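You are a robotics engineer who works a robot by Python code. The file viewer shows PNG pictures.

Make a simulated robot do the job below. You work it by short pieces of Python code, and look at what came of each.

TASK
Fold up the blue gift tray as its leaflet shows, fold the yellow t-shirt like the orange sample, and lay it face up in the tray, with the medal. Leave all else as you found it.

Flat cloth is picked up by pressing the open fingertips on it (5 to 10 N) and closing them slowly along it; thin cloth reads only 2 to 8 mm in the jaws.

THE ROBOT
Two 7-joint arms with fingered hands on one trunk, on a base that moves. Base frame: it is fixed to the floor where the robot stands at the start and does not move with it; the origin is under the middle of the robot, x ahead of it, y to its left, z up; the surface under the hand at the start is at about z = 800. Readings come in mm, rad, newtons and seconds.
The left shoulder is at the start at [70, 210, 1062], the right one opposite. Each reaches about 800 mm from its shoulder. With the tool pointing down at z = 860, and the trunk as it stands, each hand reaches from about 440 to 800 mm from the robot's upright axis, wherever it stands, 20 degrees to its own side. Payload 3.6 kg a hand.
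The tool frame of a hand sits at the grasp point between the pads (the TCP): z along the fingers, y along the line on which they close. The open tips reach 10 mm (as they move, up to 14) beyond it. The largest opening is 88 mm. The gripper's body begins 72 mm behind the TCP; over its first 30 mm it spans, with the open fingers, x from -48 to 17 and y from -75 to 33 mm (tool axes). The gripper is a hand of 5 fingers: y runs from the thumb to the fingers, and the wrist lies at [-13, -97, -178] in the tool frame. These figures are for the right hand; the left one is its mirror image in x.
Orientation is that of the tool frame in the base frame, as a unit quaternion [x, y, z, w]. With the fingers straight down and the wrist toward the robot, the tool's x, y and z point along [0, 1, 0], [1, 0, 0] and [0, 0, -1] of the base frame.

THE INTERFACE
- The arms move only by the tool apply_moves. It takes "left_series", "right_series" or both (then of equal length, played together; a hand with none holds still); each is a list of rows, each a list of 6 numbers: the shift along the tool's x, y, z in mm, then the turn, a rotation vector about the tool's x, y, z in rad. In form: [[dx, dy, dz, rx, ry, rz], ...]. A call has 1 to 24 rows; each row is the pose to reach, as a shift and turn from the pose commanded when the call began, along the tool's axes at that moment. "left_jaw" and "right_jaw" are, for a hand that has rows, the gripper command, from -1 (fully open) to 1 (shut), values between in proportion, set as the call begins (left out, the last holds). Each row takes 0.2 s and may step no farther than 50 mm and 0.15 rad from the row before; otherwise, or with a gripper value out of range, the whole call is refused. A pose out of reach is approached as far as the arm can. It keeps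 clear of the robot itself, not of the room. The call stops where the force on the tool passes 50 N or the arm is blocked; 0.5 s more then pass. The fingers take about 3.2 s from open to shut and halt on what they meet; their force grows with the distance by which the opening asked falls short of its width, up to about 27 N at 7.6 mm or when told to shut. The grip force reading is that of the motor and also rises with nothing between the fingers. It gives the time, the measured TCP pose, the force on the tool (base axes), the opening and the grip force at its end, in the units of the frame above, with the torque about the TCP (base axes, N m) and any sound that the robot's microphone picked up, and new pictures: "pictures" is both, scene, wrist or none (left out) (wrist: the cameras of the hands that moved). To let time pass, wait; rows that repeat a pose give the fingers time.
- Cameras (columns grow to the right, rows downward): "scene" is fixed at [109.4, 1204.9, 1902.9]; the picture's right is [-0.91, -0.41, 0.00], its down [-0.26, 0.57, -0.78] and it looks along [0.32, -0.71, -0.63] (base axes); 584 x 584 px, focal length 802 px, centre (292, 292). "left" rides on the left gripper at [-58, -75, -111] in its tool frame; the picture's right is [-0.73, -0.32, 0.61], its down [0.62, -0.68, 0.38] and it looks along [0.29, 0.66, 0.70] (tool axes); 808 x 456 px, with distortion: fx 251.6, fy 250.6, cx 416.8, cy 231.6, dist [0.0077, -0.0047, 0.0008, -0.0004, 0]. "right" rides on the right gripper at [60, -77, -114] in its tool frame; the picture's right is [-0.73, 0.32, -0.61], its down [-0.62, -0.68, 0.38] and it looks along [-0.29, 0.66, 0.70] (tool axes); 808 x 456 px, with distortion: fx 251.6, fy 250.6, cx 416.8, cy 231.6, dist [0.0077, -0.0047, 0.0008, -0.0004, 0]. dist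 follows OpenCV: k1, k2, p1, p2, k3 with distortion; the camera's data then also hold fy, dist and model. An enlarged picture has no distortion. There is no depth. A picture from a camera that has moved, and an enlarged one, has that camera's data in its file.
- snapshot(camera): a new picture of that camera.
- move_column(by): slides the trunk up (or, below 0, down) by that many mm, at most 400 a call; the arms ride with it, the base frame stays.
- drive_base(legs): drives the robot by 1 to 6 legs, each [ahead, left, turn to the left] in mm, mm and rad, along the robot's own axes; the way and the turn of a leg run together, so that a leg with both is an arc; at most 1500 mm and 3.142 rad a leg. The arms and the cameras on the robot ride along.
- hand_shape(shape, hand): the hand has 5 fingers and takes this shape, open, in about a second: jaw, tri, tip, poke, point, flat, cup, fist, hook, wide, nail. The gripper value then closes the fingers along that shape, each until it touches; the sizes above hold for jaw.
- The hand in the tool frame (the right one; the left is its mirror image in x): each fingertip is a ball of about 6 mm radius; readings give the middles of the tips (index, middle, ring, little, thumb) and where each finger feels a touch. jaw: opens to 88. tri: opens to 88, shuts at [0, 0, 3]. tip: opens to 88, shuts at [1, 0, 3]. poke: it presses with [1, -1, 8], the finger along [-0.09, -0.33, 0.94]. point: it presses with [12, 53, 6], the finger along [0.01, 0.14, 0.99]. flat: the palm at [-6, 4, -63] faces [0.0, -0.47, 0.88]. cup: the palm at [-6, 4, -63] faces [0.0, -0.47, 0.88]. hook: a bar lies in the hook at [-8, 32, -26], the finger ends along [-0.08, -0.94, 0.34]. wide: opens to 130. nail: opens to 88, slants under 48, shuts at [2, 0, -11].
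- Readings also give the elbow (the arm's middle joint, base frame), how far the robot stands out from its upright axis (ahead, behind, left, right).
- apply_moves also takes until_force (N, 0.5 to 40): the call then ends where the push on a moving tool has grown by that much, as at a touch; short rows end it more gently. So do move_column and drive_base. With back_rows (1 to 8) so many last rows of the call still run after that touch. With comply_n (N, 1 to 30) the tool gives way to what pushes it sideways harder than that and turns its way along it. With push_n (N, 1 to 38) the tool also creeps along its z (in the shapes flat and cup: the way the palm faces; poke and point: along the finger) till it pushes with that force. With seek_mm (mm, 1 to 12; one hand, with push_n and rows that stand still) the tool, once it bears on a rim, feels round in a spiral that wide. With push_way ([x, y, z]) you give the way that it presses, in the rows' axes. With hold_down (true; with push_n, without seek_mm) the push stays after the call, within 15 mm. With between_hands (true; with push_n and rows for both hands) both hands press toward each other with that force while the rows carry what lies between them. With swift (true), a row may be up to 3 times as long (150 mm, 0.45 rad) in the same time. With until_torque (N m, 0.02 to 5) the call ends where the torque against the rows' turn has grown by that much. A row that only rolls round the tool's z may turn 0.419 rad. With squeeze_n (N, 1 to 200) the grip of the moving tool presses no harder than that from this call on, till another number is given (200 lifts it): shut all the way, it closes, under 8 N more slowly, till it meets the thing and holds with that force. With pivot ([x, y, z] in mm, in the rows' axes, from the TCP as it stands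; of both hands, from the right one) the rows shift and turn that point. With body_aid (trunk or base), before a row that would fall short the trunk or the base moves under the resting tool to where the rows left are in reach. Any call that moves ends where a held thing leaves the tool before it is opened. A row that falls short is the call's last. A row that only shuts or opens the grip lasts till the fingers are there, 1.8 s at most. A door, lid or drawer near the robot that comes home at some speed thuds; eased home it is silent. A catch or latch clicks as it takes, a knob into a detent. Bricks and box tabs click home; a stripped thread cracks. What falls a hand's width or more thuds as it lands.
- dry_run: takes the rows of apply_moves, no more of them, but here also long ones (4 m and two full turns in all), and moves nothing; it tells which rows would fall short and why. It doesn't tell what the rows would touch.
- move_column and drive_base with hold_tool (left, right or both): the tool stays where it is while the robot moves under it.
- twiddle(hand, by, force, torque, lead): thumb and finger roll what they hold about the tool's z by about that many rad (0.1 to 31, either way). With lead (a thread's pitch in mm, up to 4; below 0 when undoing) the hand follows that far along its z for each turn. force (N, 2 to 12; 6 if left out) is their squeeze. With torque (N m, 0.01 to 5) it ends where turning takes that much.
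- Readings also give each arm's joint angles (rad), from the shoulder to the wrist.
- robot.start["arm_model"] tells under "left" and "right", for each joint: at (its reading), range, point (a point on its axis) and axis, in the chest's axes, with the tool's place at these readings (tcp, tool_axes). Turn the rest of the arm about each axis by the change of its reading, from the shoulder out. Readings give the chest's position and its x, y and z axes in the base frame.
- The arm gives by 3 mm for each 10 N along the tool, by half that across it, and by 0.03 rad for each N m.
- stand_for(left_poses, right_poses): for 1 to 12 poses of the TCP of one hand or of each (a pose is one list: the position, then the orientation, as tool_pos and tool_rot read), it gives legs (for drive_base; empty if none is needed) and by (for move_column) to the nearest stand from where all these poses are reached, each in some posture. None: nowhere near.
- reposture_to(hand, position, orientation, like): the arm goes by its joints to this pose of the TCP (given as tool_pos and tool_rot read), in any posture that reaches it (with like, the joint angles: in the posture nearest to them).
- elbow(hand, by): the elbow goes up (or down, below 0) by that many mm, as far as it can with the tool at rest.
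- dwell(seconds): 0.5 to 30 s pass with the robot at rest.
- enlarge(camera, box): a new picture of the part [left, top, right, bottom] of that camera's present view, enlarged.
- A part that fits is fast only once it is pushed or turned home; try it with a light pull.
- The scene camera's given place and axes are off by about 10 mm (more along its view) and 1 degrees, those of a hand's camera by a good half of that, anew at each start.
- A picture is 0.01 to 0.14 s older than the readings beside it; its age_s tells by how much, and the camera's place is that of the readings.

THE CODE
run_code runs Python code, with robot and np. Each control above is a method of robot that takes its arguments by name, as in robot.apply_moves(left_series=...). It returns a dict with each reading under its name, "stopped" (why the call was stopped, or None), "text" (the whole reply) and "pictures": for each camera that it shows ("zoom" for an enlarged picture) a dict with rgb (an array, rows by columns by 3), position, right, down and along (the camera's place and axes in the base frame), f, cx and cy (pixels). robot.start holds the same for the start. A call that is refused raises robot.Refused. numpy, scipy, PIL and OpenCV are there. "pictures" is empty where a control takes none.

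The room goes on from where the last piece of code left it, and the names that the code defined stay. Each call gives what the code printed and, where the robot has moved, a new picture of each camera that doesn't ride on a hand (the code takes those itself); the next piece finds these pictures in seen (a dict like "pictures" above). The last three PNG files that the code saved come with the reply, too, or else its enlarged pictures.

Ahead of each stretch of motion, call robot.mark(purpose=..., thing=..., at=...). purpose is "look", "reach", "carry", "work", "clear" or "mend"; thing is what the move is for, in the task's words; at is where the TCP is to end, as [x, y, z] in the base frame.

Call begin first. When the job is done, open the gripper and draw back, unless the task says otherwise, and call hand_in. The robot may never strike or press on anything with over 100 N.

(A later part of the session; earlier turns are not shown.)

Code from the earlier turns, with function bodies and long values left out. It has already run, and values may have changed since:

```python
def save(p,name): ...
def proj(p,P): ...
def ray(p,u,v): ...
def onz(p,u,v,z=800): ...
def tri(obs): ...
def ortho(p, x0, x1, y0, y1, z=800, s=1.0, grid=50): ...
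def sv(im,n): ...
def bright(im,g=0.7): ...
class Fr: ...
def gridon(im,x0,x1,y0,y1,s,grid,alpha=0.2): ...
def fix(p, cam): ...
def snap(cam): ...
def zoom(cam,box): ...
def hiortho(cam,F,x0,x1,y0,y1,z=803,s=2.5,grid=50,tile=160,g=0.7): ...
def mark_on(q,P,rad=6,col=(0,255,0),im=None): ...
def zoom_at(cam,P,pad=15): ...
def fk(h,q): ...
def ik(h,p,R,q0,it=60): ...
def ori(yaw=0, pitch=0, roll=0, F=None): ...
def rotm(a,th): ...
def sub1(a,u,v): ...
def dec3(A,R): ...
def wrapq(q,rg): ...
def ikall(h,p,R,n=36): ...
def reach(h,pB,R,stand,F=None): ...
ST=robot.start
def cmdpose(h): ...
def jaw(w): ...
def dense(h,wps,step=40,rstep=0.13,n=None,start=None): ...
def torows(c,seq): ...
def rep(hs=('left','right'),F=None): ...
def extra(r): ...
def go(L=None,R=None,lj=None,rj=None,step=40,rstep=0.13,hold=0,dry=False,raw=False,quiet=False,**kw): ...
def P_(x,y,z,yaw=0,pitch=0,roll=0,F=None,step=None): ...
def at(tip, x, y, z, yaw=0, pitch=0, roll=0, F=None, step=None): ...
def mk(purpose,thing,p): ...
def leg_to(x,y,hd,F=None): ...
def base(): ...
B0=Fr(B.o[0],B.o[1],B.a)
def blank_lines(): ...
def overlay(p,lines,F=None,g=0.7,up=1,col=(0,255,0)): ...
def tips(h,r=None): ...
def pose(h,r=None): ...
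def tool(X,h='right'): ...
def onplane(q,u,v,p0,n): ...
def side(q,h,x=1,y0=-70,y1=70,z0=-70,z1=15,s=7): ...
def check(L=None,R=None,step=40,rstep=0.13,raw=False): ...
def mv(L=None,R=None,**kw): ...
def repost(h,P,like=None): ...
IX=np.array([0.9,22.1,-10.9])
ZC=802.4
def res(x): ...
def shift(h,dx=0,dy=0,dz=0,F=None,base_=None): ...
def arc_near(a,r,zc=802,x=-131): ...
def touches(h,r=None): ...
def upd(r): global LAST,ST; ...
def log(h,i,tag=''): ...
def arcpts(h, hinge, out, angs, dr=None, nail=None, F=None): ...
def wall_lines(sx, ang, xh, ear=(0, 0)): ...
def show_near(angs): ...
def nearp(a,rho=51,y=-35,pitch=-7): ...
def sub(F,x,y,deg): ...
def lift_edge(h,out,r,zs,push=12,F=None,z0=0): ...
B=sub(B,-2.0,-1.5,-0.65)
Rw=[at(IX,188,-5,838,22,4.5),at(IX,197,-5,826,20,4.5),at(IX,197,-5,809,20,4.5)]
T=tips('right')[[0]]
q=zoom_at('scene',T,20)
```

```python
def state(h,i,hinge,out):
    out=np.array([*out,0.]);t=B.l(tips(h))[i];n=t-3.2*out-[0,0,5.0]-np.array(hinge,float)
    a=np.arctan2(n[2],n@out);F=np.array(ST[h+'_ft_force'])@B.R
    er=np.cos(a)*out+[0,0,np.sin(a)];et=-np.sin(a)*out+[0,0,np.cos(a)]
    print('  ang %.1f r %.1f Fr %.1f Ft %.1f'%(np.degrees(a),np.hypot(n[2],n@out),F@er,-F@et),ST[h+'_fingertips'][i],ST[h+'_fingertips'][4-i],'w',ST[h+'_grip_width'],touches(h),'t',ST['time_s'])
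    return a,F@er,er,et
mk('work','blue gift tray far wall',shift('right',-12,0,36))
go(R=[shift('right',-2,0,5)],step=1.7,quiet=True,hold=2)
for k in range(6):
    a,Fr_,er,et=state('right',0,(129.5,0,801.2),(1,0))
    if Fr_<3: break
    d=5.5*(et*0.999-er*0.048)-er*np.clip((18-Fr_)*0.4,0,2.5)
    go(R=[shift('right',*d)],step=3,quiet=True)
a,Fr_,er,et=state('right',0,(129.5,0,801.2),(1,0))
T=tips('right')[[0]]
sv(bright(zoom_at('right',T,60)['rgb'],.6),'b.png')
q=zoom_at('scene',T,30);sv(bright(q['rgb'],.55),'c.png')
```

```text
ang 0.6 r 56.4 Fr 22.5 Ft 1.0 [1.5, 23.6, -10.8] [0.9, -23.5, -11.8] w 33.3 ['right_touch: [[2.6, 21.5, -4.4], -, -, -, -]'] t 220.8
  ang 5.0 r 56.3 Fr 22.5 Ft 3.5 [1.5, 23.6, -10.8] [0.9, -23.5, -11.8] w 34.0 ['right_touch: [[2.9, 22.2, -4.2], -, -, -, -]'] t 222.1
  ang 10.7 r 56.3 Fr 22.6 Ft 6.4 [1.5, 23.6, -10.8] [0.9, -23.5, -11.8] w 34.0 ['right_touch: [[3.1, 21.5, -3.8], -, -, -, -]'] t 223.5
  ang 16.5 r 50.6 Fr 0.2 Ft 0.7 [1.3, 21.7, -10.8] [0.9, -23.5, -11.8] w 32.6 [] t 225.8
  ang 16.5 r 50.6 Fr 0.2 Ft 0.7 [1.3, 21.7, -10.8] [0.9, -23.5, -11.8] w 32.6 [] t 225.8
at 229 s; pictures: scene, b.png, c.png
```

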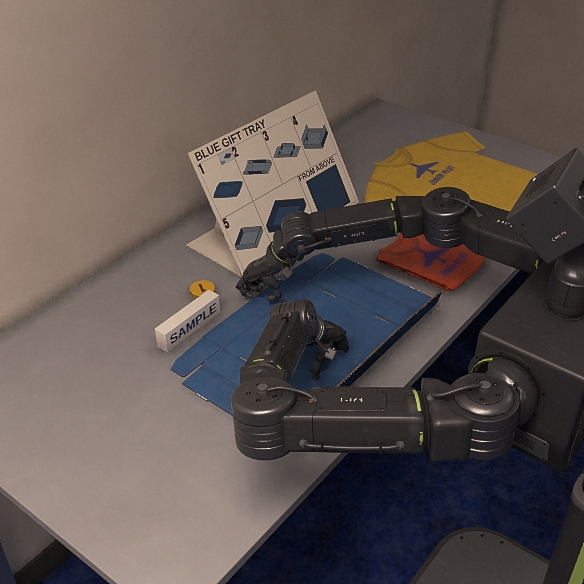

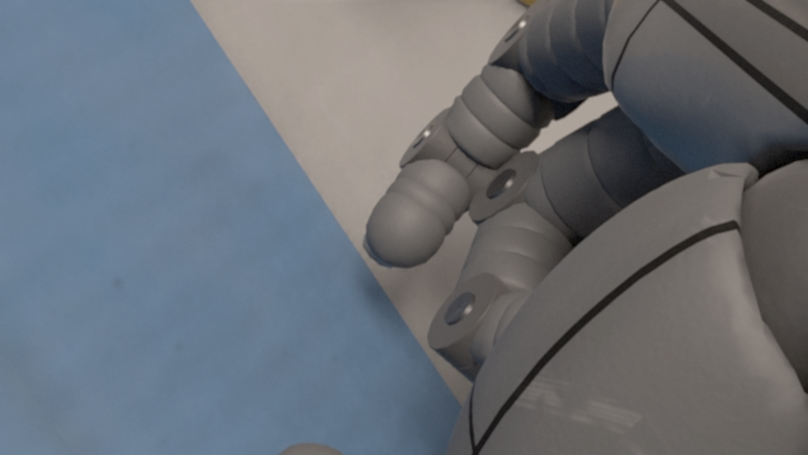

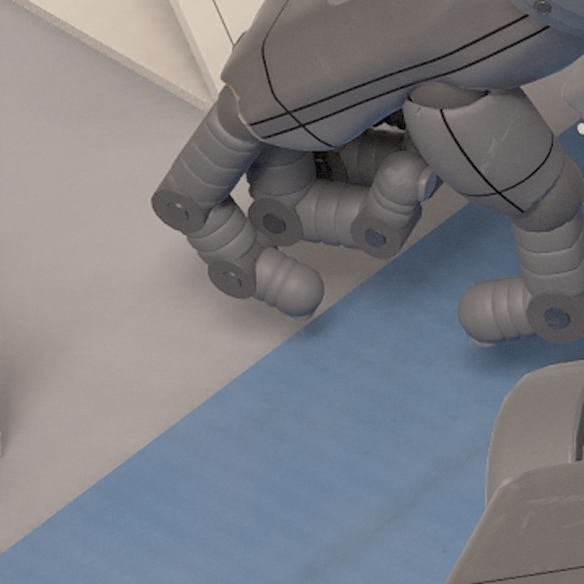

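```python
c0=B0.l(B.o)[:2];a0=np.degrees(B.a-B0.a);print(c0,a0)
out=[]
for sy in (1,-1):
    out+=[(188.5,140*sy),(181,224*sy),(171,249*sy),(134,249*sy),(125,263*sy),(88,266*sy),(-88,266*sy),(-125,263*sy),(-148,249*sy),(-150,140*sy)]
out=np.array(out[:10]+out[10:][::-1]+out[:1],float);outd=np.vstack([np.linspace(out[i],out[i+1],15) for i in range(len(out)-1)])
def outline(c,phi):
    a=np.radians(phi);return outd@np.array([[np.cos(a),np.sin(a)],[-np.sin(a),np.cos(a)]])+c
def allowed(phi,cy):
    o=outline([0,cy],phi);lim=np.where((o[:,1]>35)&(o[:,1]<230),194,225)
    return (lim-o[:,0]).min(),o[:,1].min()
for phi in range(0,-181,-15): print(phi,np.round(allowed(phi,45),0),end=';')
print()
for st in ([-525,0,0,1062],[-570,0,0,1062]):
  for yaw,p in ((160,[0,-5,811]),(130,[-70,45,811]),(70,[-100,45,811]),(10,[-70,45,811]),(-20,[-55,45,811])):
    print(st[0],yaw,reach('right',p,ori(yaw,0,0,B0),st,B0))
circ=[np.array([[-100+305*np.cos(t),45+305*np.sin(t),z] for t in np.linspace(0,2*np.pi,40)]) for z in (802,860)]
rb=B0.l([*ST['robot x, y, heading'][:2],0])
body=[np.array([[rb[0]+dx,rb[1]+dy,z] for dx,dy in ((130,130),(130,-130),(-130,-130),(-130,130),(130,130))]) for z in (900,1150)]
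sv(overlay(snap('scene'),circ+body,F=B0,up=2),'a.png')
```

```text
[-2.08665726 -5.62083984] -0.10000000000000014
0 [   6. -221.];-15 [ -39. -241.];-30 [ -79. -256.];-45 [-103. -252.];-60 [ -99. -228.];-75 [ -82. -188.];-90 [ -72. -144.];-105 [ -92. -188.];-120 [ -96. -228.];-135 [ -56. -252.];-150 [ -28. -256.];-165 [  18. -241.];-180 [  44. -221.];
-525 160 d587
-525 130 d502 | w+1 m0.41 q[ 1.8  0.2 -2.1  1.4 -0.5  1.   1.5] e[ 370. -237.   48.] | w-1 m0.35 q[ 1.7  0.2 -2.   1.4  2.5 -1.1 -1.5] e[ 372. -250.   23.]
-525 70 d380 | w+1 m0.36 q[ 1.8  0.4 -2.1  2.  -1.9  0.5 -2.6] e[ 354. -311.   50.] | w-1 m0.55 q[ 1.6  0.5 -1.9  2.   1.3 -0.7  0.4] e[ 353. -326.   12.]
-525 10 d378 | w+1 m0.32 q[ 1.9  0.1 -2.1  2.  -2.2  1.1 -1.2] e[ 363. -232.   83.] | w-1 m0.32 q[ 1.9  0.1 -2.1  2.   1.  -1.1  1.9] e[ 363. -232.   83.]
-525 -20 d420
-570 160 d630
-570 130 d544 | w+1 m0.25 q[ 1.7  0.1 -2.1  1.1 -0.5  1.2  1.5] e[ 374. -211.   28.] | w-1 m0.20 q[ 1.6  0.1 -2.   1.1  2.5 -1.2 -1.6] e[ 375. -222.    8.]
-570 70 d420 | w+1 m0.10 q[ 2.1  0.1 -2.5  1.8 -0.8  0.1  2.9] e[ 346. -234.  130.] | w-1 m0.69 q[ 1.6  0.4 -1.9  1.8  1.4 -0.6  0.2] e[ 357. -316.    8.]
-570 10 d414 | w+1 m0.41 q[ 1.9  0.2 -2.1  1.8 -2.1  1.  -1.4] e[ 365. -233.   76.] | w-1 m0.41 q[ 1.9  0.2 -2.1  1.8  1.  -1.   1.8] e[ 365. -233.   76.]
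-570 -20 d454
at 231 s; pictures: a.png
```

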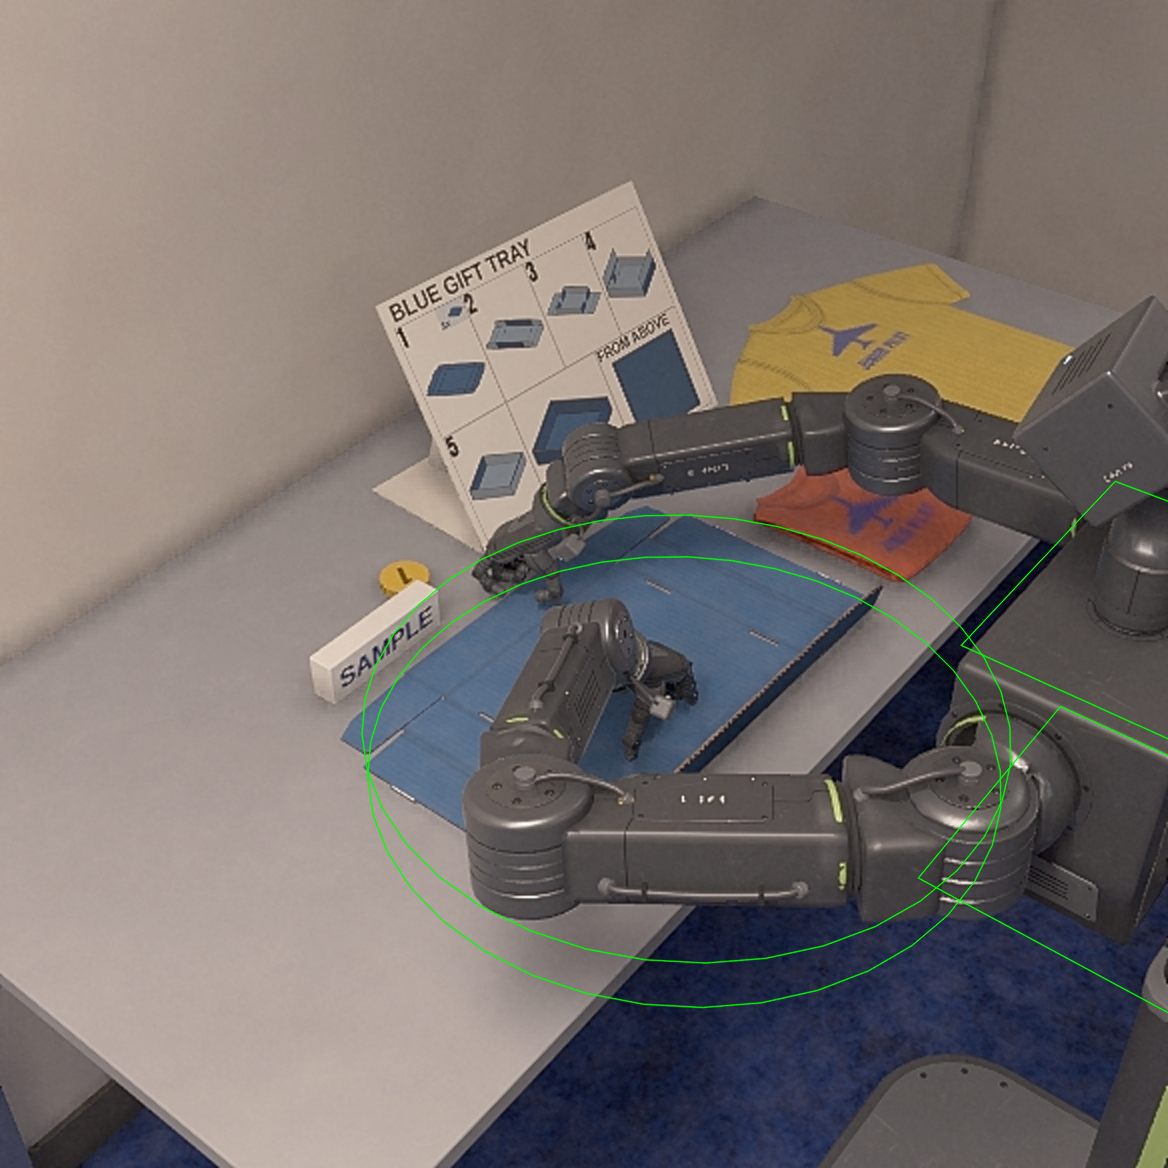

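```python
PH=np.arange(0,181,15)
print([(int(p),int(allowed(p,45)[0]),int(allowed(p,45)[1])) for p in PH])
CX=np.array([-2,-48,-88,-108,-108,-104,-102,-104,-106,-90,-66,-56,-55.]);CY=np.array([-5.6,22,40,45,45,45,45,45,45,45,45,45,45.])
def turnpath(rel,yaw0,z,phis,sg=1):
    o=[]
    for ph in phis:
        c=np.array([np.interp(ph,PH,CX),np.interp(ph,PH,CY)]);a=np.radians(sg*ph)
        p=c+np.array([[np.cos(a),-np.sin(a)],[np.sin(a),np.cos(a)]])@rel
        o.append(P_(p[0],p[1],z,yaw0+sg*ph,0,0,B0))
    return o
for rel,y0,sg in (((-50,0),-165,1),((-50,20),-140,1),((-40,20),-120,1),((-30,-40),80,-1),((-50,-20),60,-1)):
    tp=turnpath(np.array(rel),y0,811,PH,sg)
    pre=[P_(rel[0],rel[1],830,(y0-90)/2,0,0,B0)]
    ok,t=check(L=pre+tp,raw=True);print(rel,y0,ok,t[:400])
```

```text
[(0, 5, -221), (15, -7, -241), (30, -47, -245), (45, -73, -235), (60, -107, -207), (75, -92, -162), (90, -72, -105), (105, -82, -162), (120, -96, -207), (135, -86, -235), (150, -58, -245), (165, -7, -241), (180, 43, -221)]
(-50, 0) -165 False left hand would fall short: row 2, 3 (row 2: the arm would meet the other arm; short by 13.0 mm and 0.419 rad; another posture of the arm reaches the last pose; with body_aid the robot looks for a place from which the rows are in reach)
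(-50, 20) -140 True every row is in reach
(-40, 20) -120 True every row is in reach
(-30, -40) 80 False left hand would fall short: row 2 (row 2: the arm would meet the other arm; short by 4.0 mm and 0.332 rad; another posture of the arm reaches the last pose; with body_aid the robot looks for a place from which the rows are in reach)
(-50, -20) 60 True every row is in reach
at 235 s; pictures: scene
```

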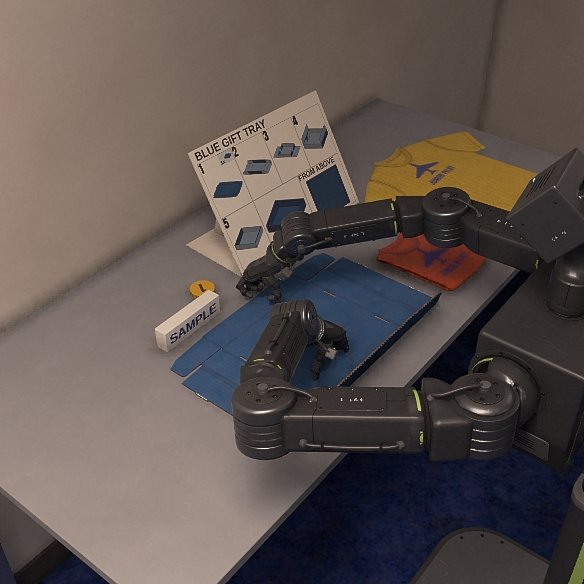

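```python
mk('clear','blue gift tray',P_(-90,-250,950,20,F=B0))
mv(R=[P_(150,-25,860,18,3,F=B0),P_(80,-130,945,20,0,F=B0)],step=35,quiet=True)
repost('right',P_(-90,-250,950,20,F=B0),[1.8,0.6,-1.9,2.1,1.0,-1.2,1.9])
p=B.l(pose('left')[0]);Rl=B.R.T@pose('left')[1].as_matrix();print(p,np.degrees(np.arctan2(Rl[1,1],Rl[0,1])))
CX=np.array([-2,-35,-68,-95,-112,-108,-102,-102,-104,-94,-68,-56,-55.])
tp=turnpath(p[:2],-90,811,PH,1);print(check(L=tp,raw=True))
print(overlay(snap('scene'),[],up=1).shape)
sv(hiortho('scene',B,-240,240,-300,300,z=ZC,s=2),'a.png')
```

```text
> left_touch: [-, [7.1, 53.0, 10.5], -, -, [-3.1, -52.8, 6.9]]
R tcp [ -88.  -245.   950.1] y [0.94 0.34 0.  ] z [ 0.  0. -1.] F [0.7 0.2 0.3] w 32.6 g 0.0 q [ 2.16  1.39 -1.95  2.3   1.42 -1.11  0.62]
[-69.21496455  46.34702066 811.        ] -88.54907090016148
(False, "left hand would fall short: row 13 (row 13: the arm would meet the robot's body; short by 22.0 mm and 0.244 rad; no clear posture reaches the last pose from here; it does with the base 100.0 mm ahead and 0.0 to the left; it does with the tool turned by [-0.244, 0.07, 0.0] rad about the base axes; with body_aid the robot looks for a place from which the rows are in reach)")
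(584, 584, 3)
at 253 s; pictures: scene, a.png
```

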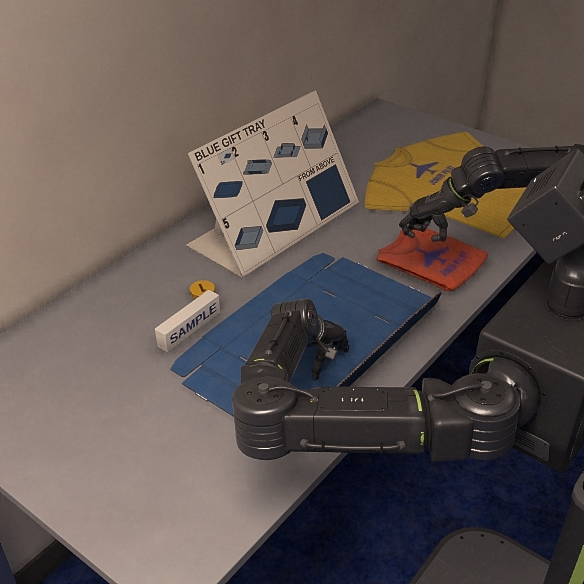

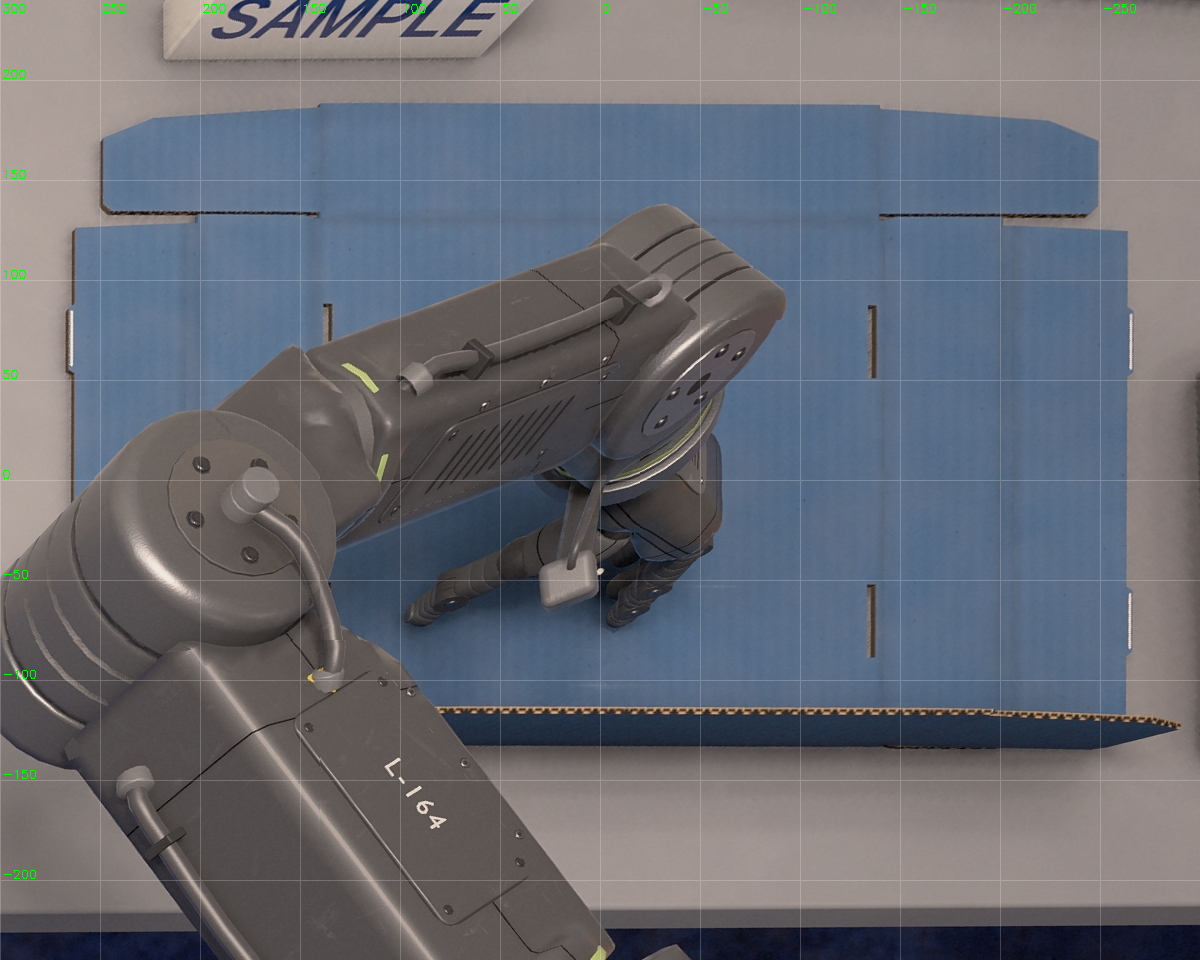

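```python
CY=np.array([-5.6,18,36,45,48,50,52,55,60,68,76,84,92.])
rel=p[:2].copy();z_h=cmdpose('left')[0][2]
tp=turnpath(rel,-88.6,811,PH,1);print(check(L=tp,raw=True))
def turn_rows(phis):
    c=cmdpose('left');tp=turnpath(rel,-88.6,c[0][2],phis,1)
    # relative motion, so that the present give of the arm is kept
    p0,R0_=tp[0];return [(c[0]+(q-p0),(Rq*R0_.inv())*c[1]) for q,Rq in tp[1:]]
if check(L=tp,raw=True)[0]:
    mk('carry','blue gift tray',turnpath(rel,-88.6,811,[90])[0])
    go(L=[cmdpose('left')]*3,raw=True,push_n=9,quiet=True)
    go(L=turn_rows(np.linspace(0,90,19)),raw=True,push_n=9)
    sv(hiortho('scene',B0,-420,260,-330,380,z=ZC,s=1.5,tile=240),'a.png')
```

```text
(False, 'left hand would fall short: row 13 (row 13: joint 5, 6 at its end (1 is at the shoulder); short by 12.0 mm and 2.217 rad; no clear posture reaches the last pose from here; it does with the base 100.0 mm ahead and 0.0 to the left; it does with the tool turned by [-0.262, 0.052, 0.0] rad about the base axes; with body_aid the robot looks for a place from which the rows are in reach)')
at 255 s; pictures: scene
```

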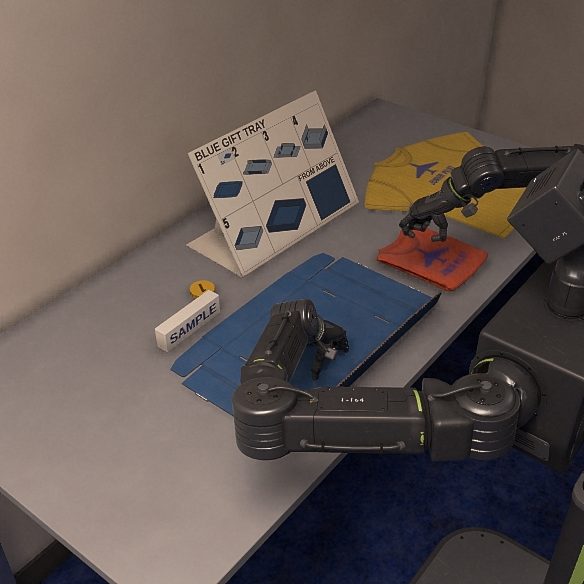

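```python
CY=np.array([-5.6,18,36,45,48,50,52,54,56,58,60,60,60.])
tp=turnpath(rel,-88.6,811,list(PH[:11])+[158],1);ok,t=check(L=tp,raw=True);print(t)
if ok:
    mk('carry','blue gift tray',turnpath(rel,-88.6,811,[90])[0])
    go(L=[cmdpose('left')]*3,raw=True,push_n=9,quiet=True)
    go(L=turn_rows(np.linspace(0,90,19)),raw=True,push_n=9)
    sv(hiortho('scene',B0,-420,260,-330,380,z=ZC,s=1.5,tile=240),'a.png')
```

```text
every row is in reach
  > left_touch: [-, [7.0, 53.2, 8.7], -, -, [-0.3, -50.2, 6.7]]
  > left joints allow a turn about the tool's z of: [1.571, -1.222]
L tcp [-145.7  -10.5  810.6] y [1.   0.02 0.02] z [ 0.02  0.02 -1.  ] F [-2.3  1.   7.5] w 81.6 g 0.1 q [ 1.87  0.12 -2.07  2.25  0.96 -1.44  2.27]
at 264 s; pictures: scene, a.png
```

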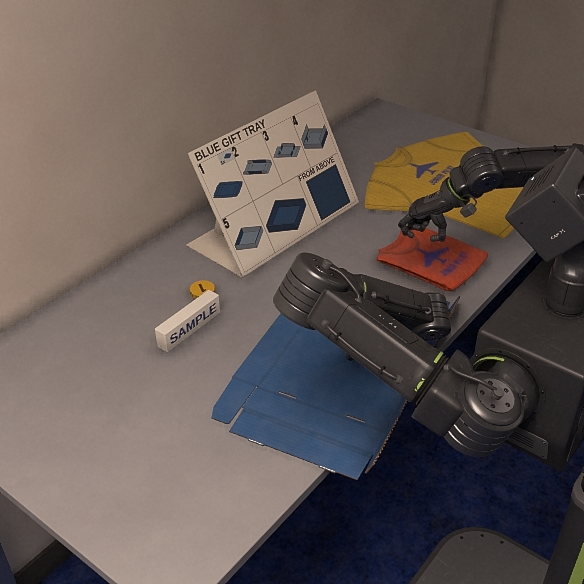

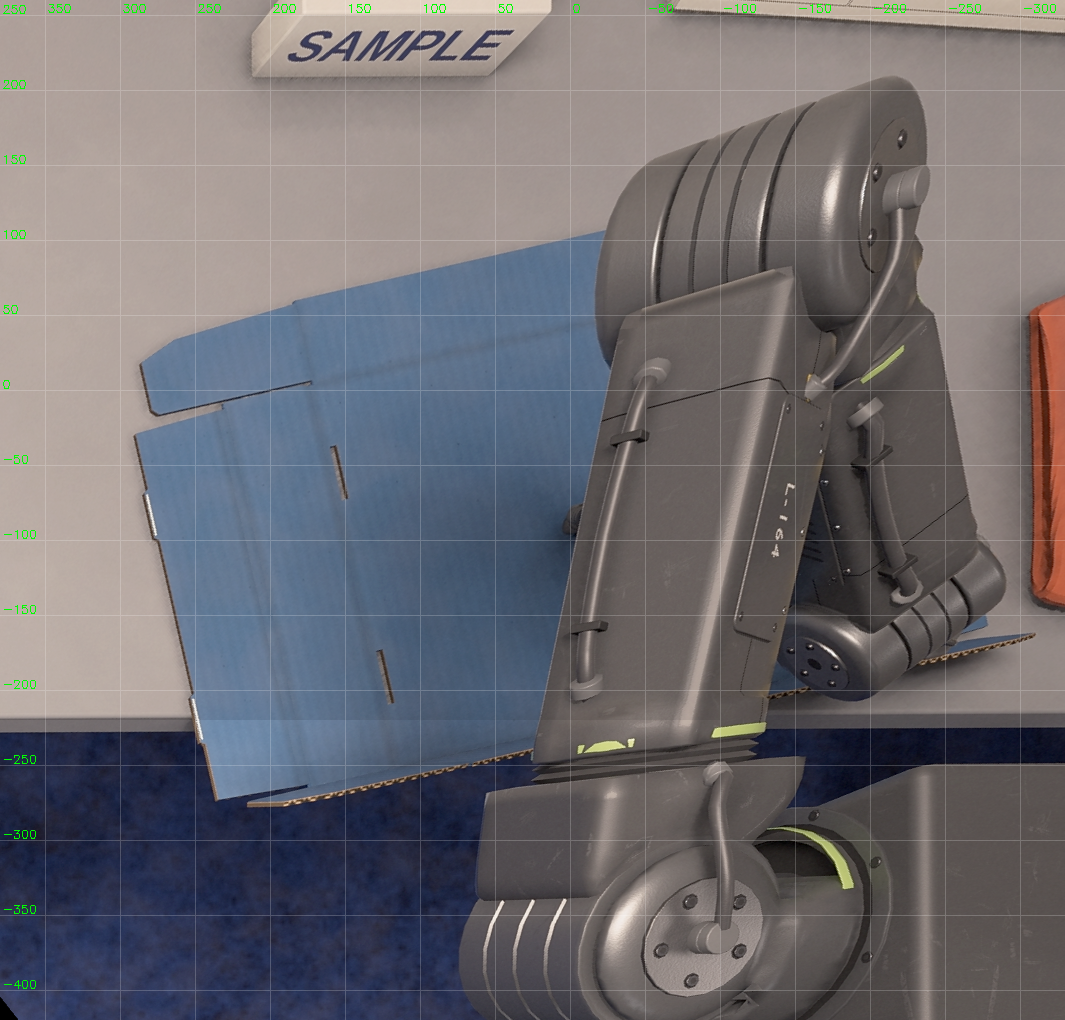

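```python
B=sub(B0,-93.8,6.1,12.4)
Lw=[P_(-140,-5,835,-8,F=B0),P_(-135,20,885,-50,F=B0),P_(-175,20,890,-120,F=B0),P_(-143,20,885,-180)]
print(check(L=Lw))
def turnpath2(phis,z=838,rel=np.array([-141.,20.])):
    o=[]
    for ph in phis:
        c=np.array([np.interp(ph,PH2,CX2),np.interp(ph,PH2,CY2)]);a=np.radians(ph)
        p=c+np.array([[np.cos(a),-np.sin(a)],[np.sin(a),np.cos(a)]])@rel
        o.append(P_(p[0],p[1],z,ph-180,0,0,B0))
    return o
PH2=np.array([12.4,25,45,60,90,120,135,150,165,180]);CX2=np.array([-93.8,-98,-108,-114,-114,-112,-104,-84,-64,-55]);CY2=np.array([6.1,30,45,48,50,50,50,50,50,50])
print(check(L=Lw+turnpath2(np.linspace(12.4,180,14)),raw=True))
mk('mend','blue gift tray',Lw[-1])
mv(L=Lw,lj=jaw(50),step=25,rstep=0.145)
sv(hiortho('scene',B,-240,240,-300,300,z=ZC,s=2,tile=240),'a.png')
sv(bright(snap('left')['rgb'],.6),'b.png')
```

```text
(True, 'every row is in reach')
(True, 'every row is in reach')
  > left joints allow a turn about the tool's z of: [1.571, -1.222]
L tcp [-141.4   20.4  885.8] y [-1.   -0.    0.01] z [-0.01  0.   -1.  ] F [ 0.1  0.3 -0.1] w 50.0 g 0.1 q [ 1.77  0.35 -1.76  1.98  2.36 -1.28 -1.49]
at 270 s; pictures: scene, a.png, b.png
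```

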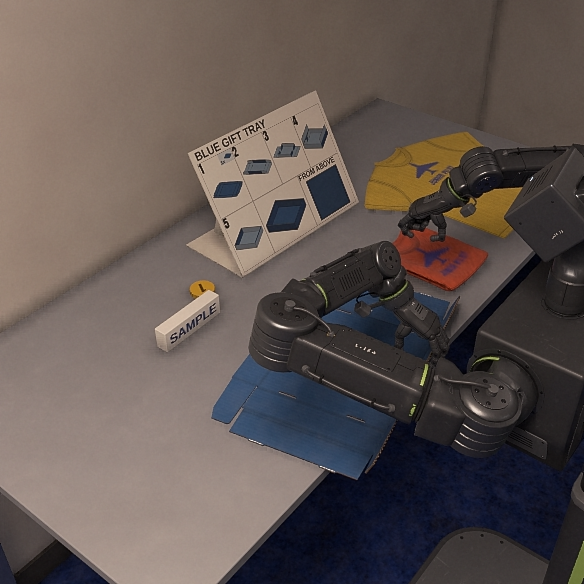

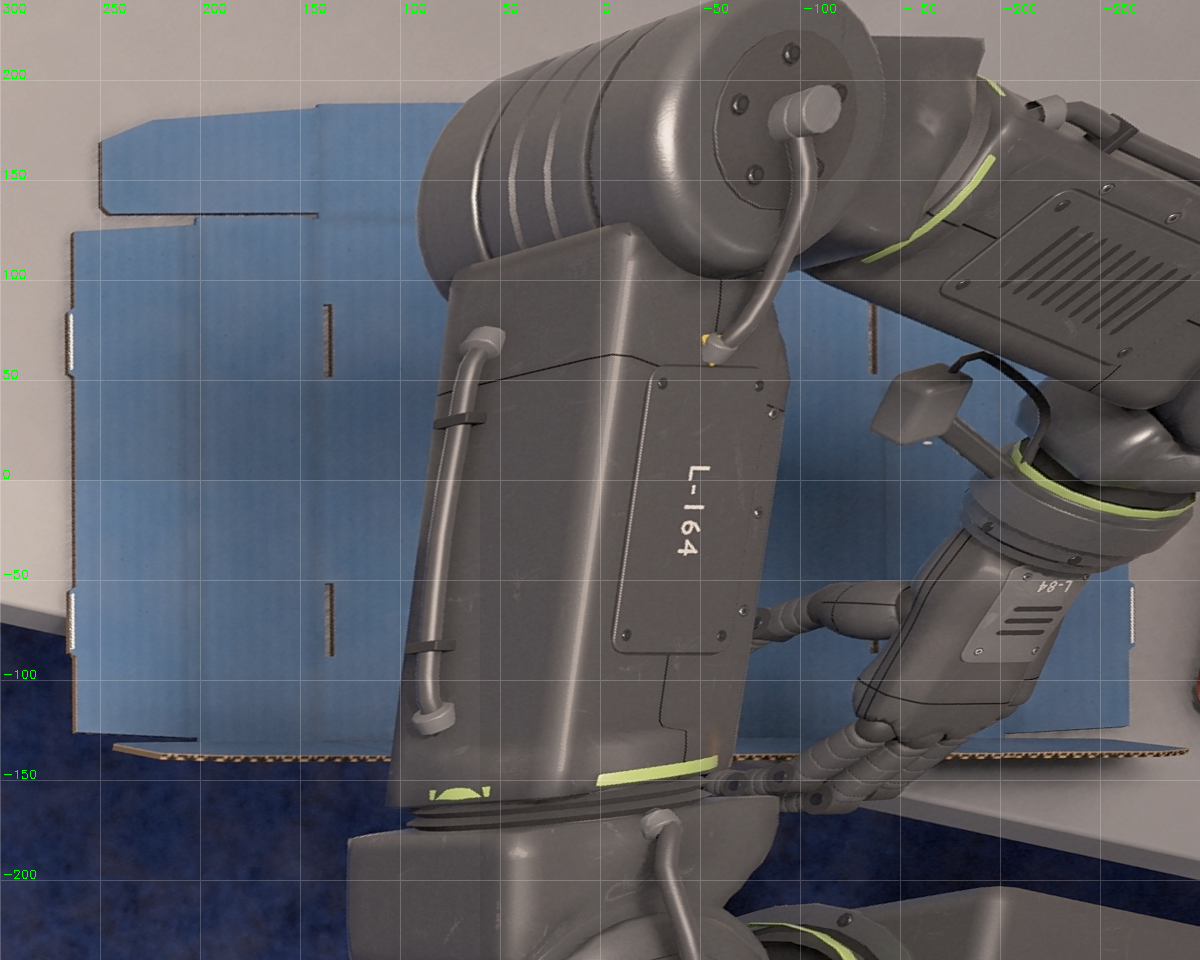

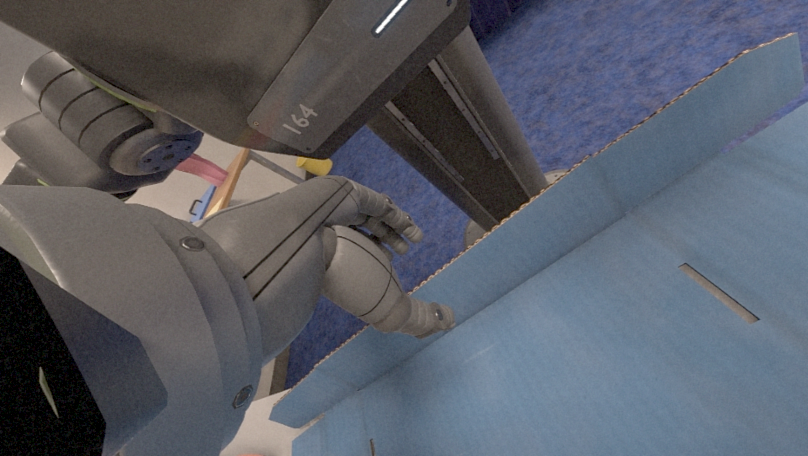

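```python
def wall_angle(cam_pos,app,xh,sgn):
    # app: apparent x of the top edge on the plane z=ZC
    c=B.l(cam_pos);best=None
    for a in np.arange(30,140,0.25):
        x=xh+sgn*57.7*np.cos(np.radians(a));z=801.2+57.7*np.sin(np.radians(a))
        xa=c[0]+(x-c[0])*(c[2]-ZC)/(c[2]-z)
        if best is None or abs(xa-app)<best[0]: best=(abs(xa-app),a)
    return best[1]
wa=wall_angle(snap('scene')['position'],-139.5,-131,-1);print(wa)
xw=-131-(844-801)/np.tan(np.radians(wa));print(xw)
mk('reach','blue gift tray',P_(xw,20,846,-180))
mv(L=[P_(xw,20,846,-180)],step=14,lj=jaw(28),quiet=True)
go(L=[cmdpose('left')]*2,raw=True,lj=1,squeeze_n=20);print(ST['left_fingertips'])
sv(bright(snap('left')['rgb'],.6),'b.png')
```

```text
68.0
-148.37312771091175
  > left_touch: [[-6.2, 0.9, 2.3], [8.1, 0.5, 1.6], [22.4, 0.8, -0.7], -, [0.2, -2.6, 3.0]]
  > left joints allow a turn about the tool's z of: [1.92, -1.047]
L tcp [-148.5   19.9  845.7] y [-1.  0.  0.] z [-0. -0. -1.] F [0.7 0.1 0.7] w 0.3 g 20.1 q [ 1.71  0.34 -1.83  2.    2.27 -1.2  -1.5 ]
[[-5.3, 3.4, 2.5], [9.1, 4.5, 3.4], [23.7, 4.4, 1.3], [35.0, 8.7, -11.2], [0.4, -5.6, 3.5]]
at 273 s; pictures: scene, b.png
```

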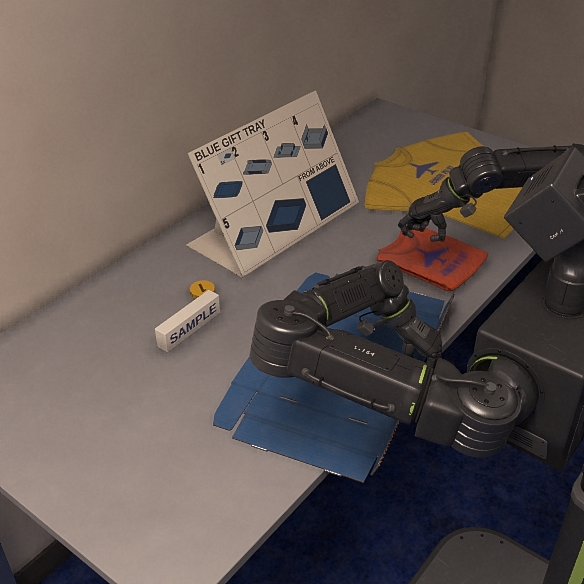

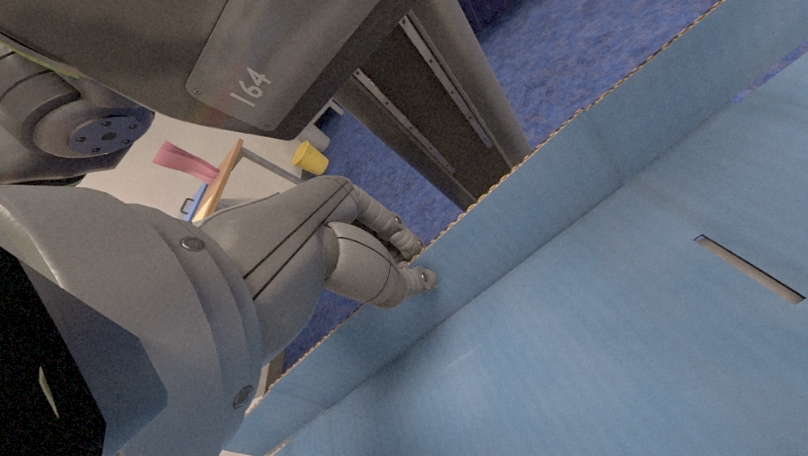

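```python
REL=np.array([-148.4,20.])
CX2=np.array([-93.8,-100,-112,-120,-120,-118,-110,-90,-70,-60])
tp=turnpath2(np.linspace(12.4,60,11)[1:],846.3,REL)
mk('carry','blue gift tray',tp[-1])
mv(L=tp,raw=True)
B=sub(B0,-120,48,60)
sv(hiortho('scene',B0,-420,260,-330,380,z=ZC,s=1.5,tile=240),'a.png')
sv(overlay(snap('left'),blank_lines(),g=.6),'b.png')
```

```text
> left_touch: [[-5.5, 0.7, 1.2], [8.2, 0.7, 1.5], [22.8, 2.1, -1.3], -, [-0.1, -3.5, 2.6]]
  > left joints allow a turn about the tool's z of: [1.745, -0.698]
L tcp [-131.9  -49.5  846.1] y [-0.68 -0.74  0.  ] z [ 0.  0. -1.] F [1.5 0.6 1.7] w 0.3 g 20.4 q [ 1.85  0.3  -1.97  2.03  2.14 -0.63 -0.75]
at 276 s; pictures: scene, a.png, b.png
```

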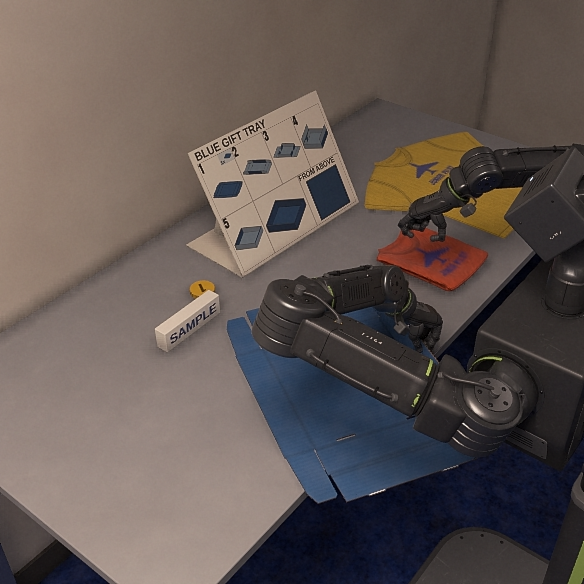

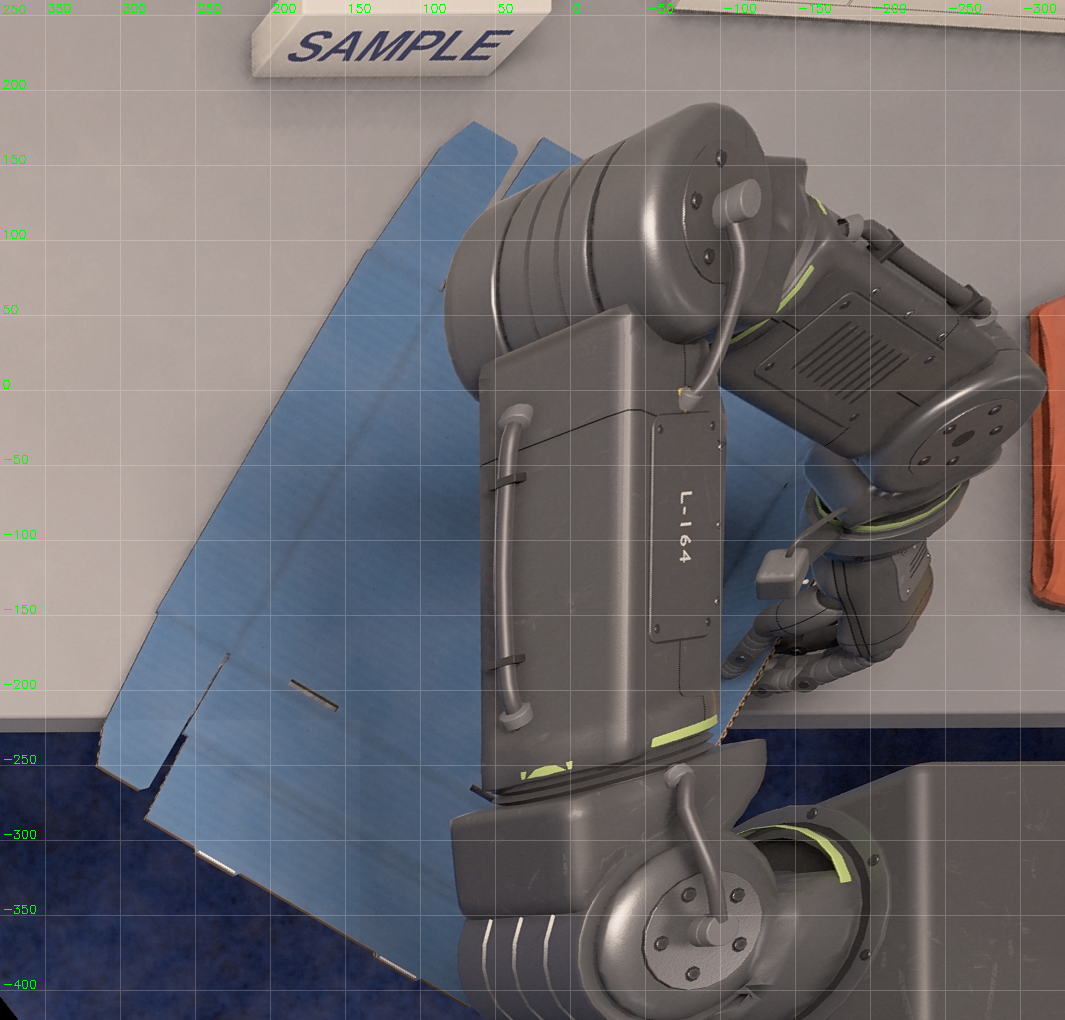

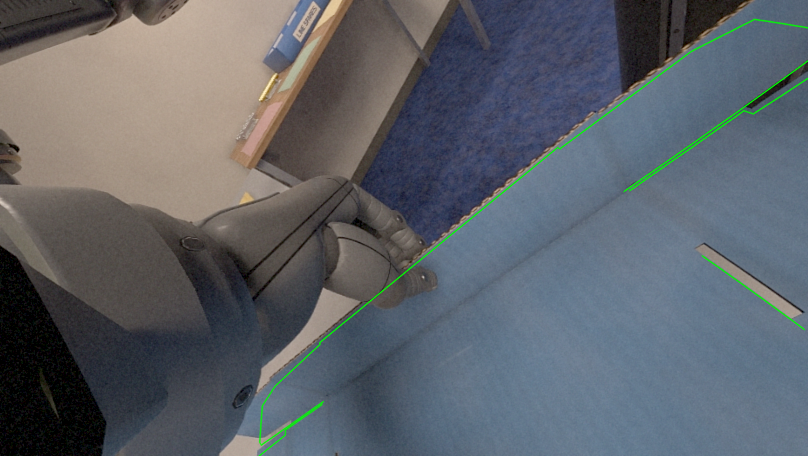

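```python
tp=turnpath2(np.linspace(60,180,25)[1:],846.3,REL)
mk('carry','blue gift tray',tp[-1])
mv(L=tp,raw=True,until_force=None) if False else mv(L=tp,raw=True)
B=sub(B0,-60,50,0)
sv(hiortho('scene',B,-240,240,-300,300,z=ZC,s=2,tile=240),'a.png')
sv(overlay(snap('left'),blank_lines(),g=.6),'b.png')
```

```text
> left_touch: [[-6.4, 0.3, 1.9], [10.3, 1.3, 2.2], [23.1, 2.2, 0.7], -, [0.8, -3.2, 2.7]]
  > left joints allow a turn about the tool's z of: [1.745, -1.222]
L tcp [  90.5 -187.9  845.9] y [ 0.5  -0.86 -0.  ] z [-0.  0. -1.] F [ 1.1 -0.2  1.5] w 0.0 g 20.3 q [ 1.9   0.25 -2.16  1.51  1.23 -0.92  1.47]
at 281 s; pictures: scene, a.png, b.png
```

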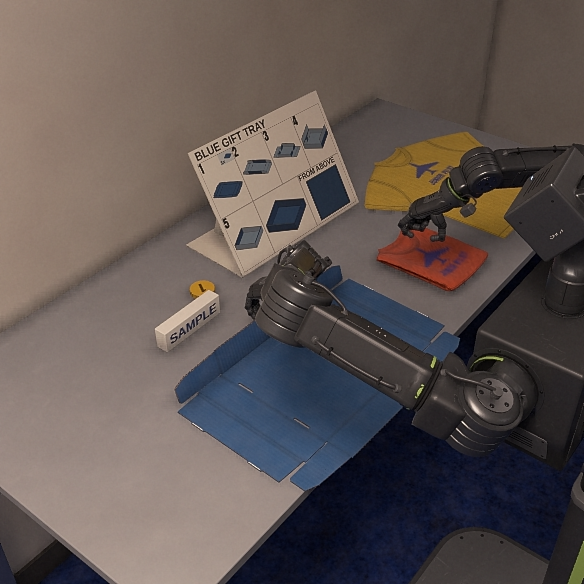

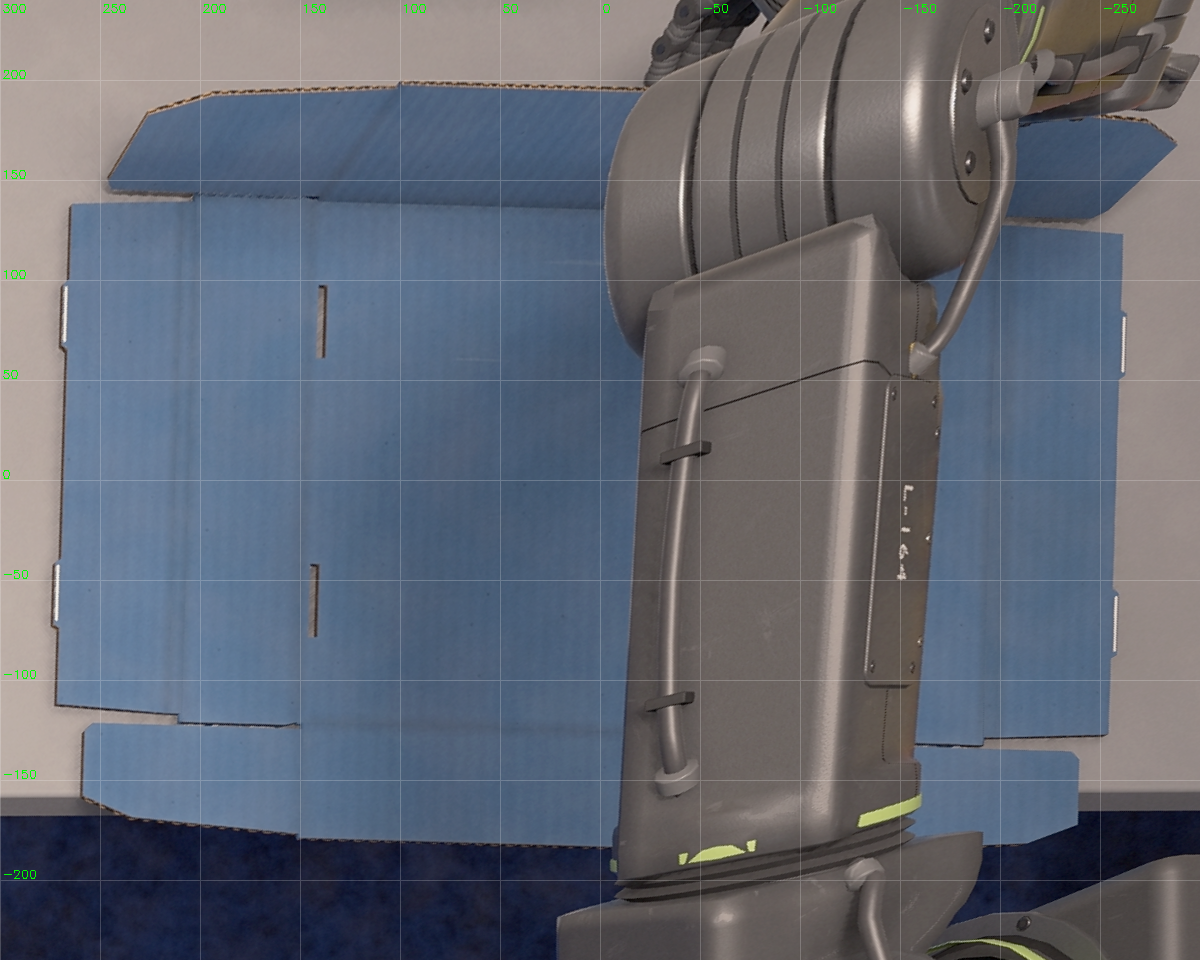

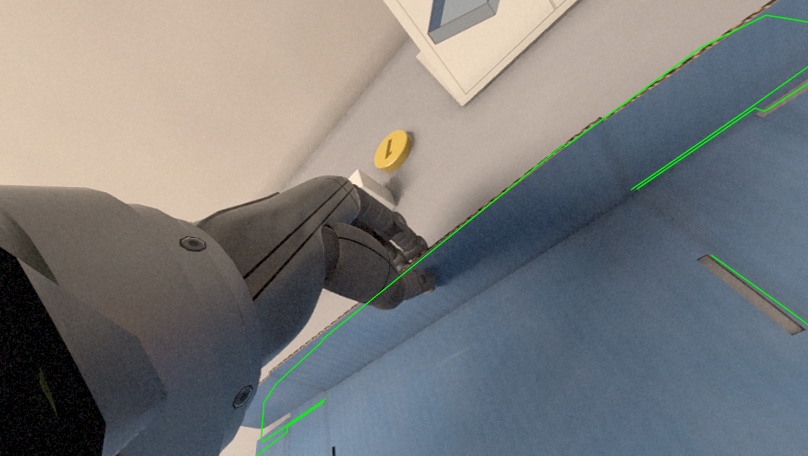

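```python
B=sub(B0,-55,55.3,-1.65)
TH2=np.array([1.0,-27.5,-11.5])
for sx in (-610,-630,-650):
    for nm,h,P in (('under','right',at(TH2,-198,-50,792,0,-19)),('over','right',at(TH2,-93,-50,838,0,-7)),('hold','left',P_(0,70,811,-65))):
        print(sx,nm,reach(h,B.l(P[0]),P[1],[sx,0,0,1062]))
mk('clear','blue gift tray',P_(100,20,890,-30))
go(L=[cmdpose('left')],raw=True,lj=jaw(36),squeeze_n=200,quiet=True)
mv(L=[shift('left',4,0,30),P_(115,30,892,-25),P_(120,70,892,-60)],lj=-1,step=20)
```

```text
-610 under d301 | w+1 m0.04 q[ 2.   0.1 -2.5  2.3 -2.6  1.4 -0.5] e[ 356. -215.  107.] | w-1 m0.04 q[ 2.   0.1 -2.5  2.3  0.5 -1.4  2.6] e[ 356. -215.  107.]
-610 over d395 | w+1 m0.35 q[ 1.9  0.4 -2.2  1.9 -2.3  1.  -1.3] e[ 349. -300.   86.] | w-1 m0.35 q[ 1.9  0.4 -2.2  1.9  0.8 -1.   1.9] e[ 349. -300.   86.]
-610 hold d520 | w+1 m0.53 q[ 1.7  0.5 -2.   1.2 -0.9  0.7  2.5] e[353. 322.  20.] | w-1 m0.67 q[ 1.6  0.5 -1.8  1.2  2.  -0.7 -0.6] e[351. 331.  -4.]
-630 under d316 | w+1 m0.04 q[ 2.   0.1 -2.5  2.2 -2.6  1.3 -0.6] e[ 356. -221.  107.] | w-1 m0.04 q[ 2.   0.1 -2.5  2.2  0.5 -1.3  2.6] e[ 356. -221.  107.]
-630 over d413 | w+1 m0.36 q[ 1.9  0.4 -2.2  1.8 -2.3  1.  -1.3] e[ 352. -296.   82.] | w-1 m0.36 q[ 1.9  0.4 -2.2  1.8  0.9 -1.   1.8] e[ 352. -296.   82.]
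-630 hold d540 | w+1 m0.55 q[ 1.7  0.4 -2.   1.1 -0.8  0.7  2.4] e[360. 306.  13.] | w-1 m0.62 q[ 1.6  0.4 -1.8  1.1  2.1 -0.8 -0.7] e[357. 313.  -9.]
-650 under d332 | w+1 m0.09 q[ 1.9  0.2 -2.4  2.2 -2.7  1.3 -0.7] e[ 361. -260.   80.] | w-1 m0.09 q[ 1.9  0.2 -2.4  2.2  0.5 -1.3  2.4] e[ 361. -260.   80.]
-650 over d432 | w+1 m0.37 q[ 1.9  0.3 -2.2  1.7 -2.2  1.  -1.4] e[ 354. -292.   76.] | w-1 m0.37 q[ 1.9  0.3 -2.2  1.7  0.9 -1.   1.8] e[ 354. -292.   76.]
-650 hold d560 | w+1 m0.57 q[ 1.6  0.3 -2.   0.9 -0.8  0.8  2.3] e[366. 285.   3.] | w-1 m0.57 q[ 1.5  0.4 -1.8  0.9  2.1 -0.8 -0.8] e[364. 291. -15.]
  > left joints allow a turn about the tool's z of: [0.698, -2.443]
L tcp [119.6  70.6 892.4] y [ 0.49 -0.87  0.01] z [ 0.   -0.01 -1.  ] F [ 0.1  0.1 -0.9] w 87.0 g 0.0 q [ 1.76  0.7  -1.84  1.46  2.01 -0.84 -0.47]
at 286 s; pictures: scene
```

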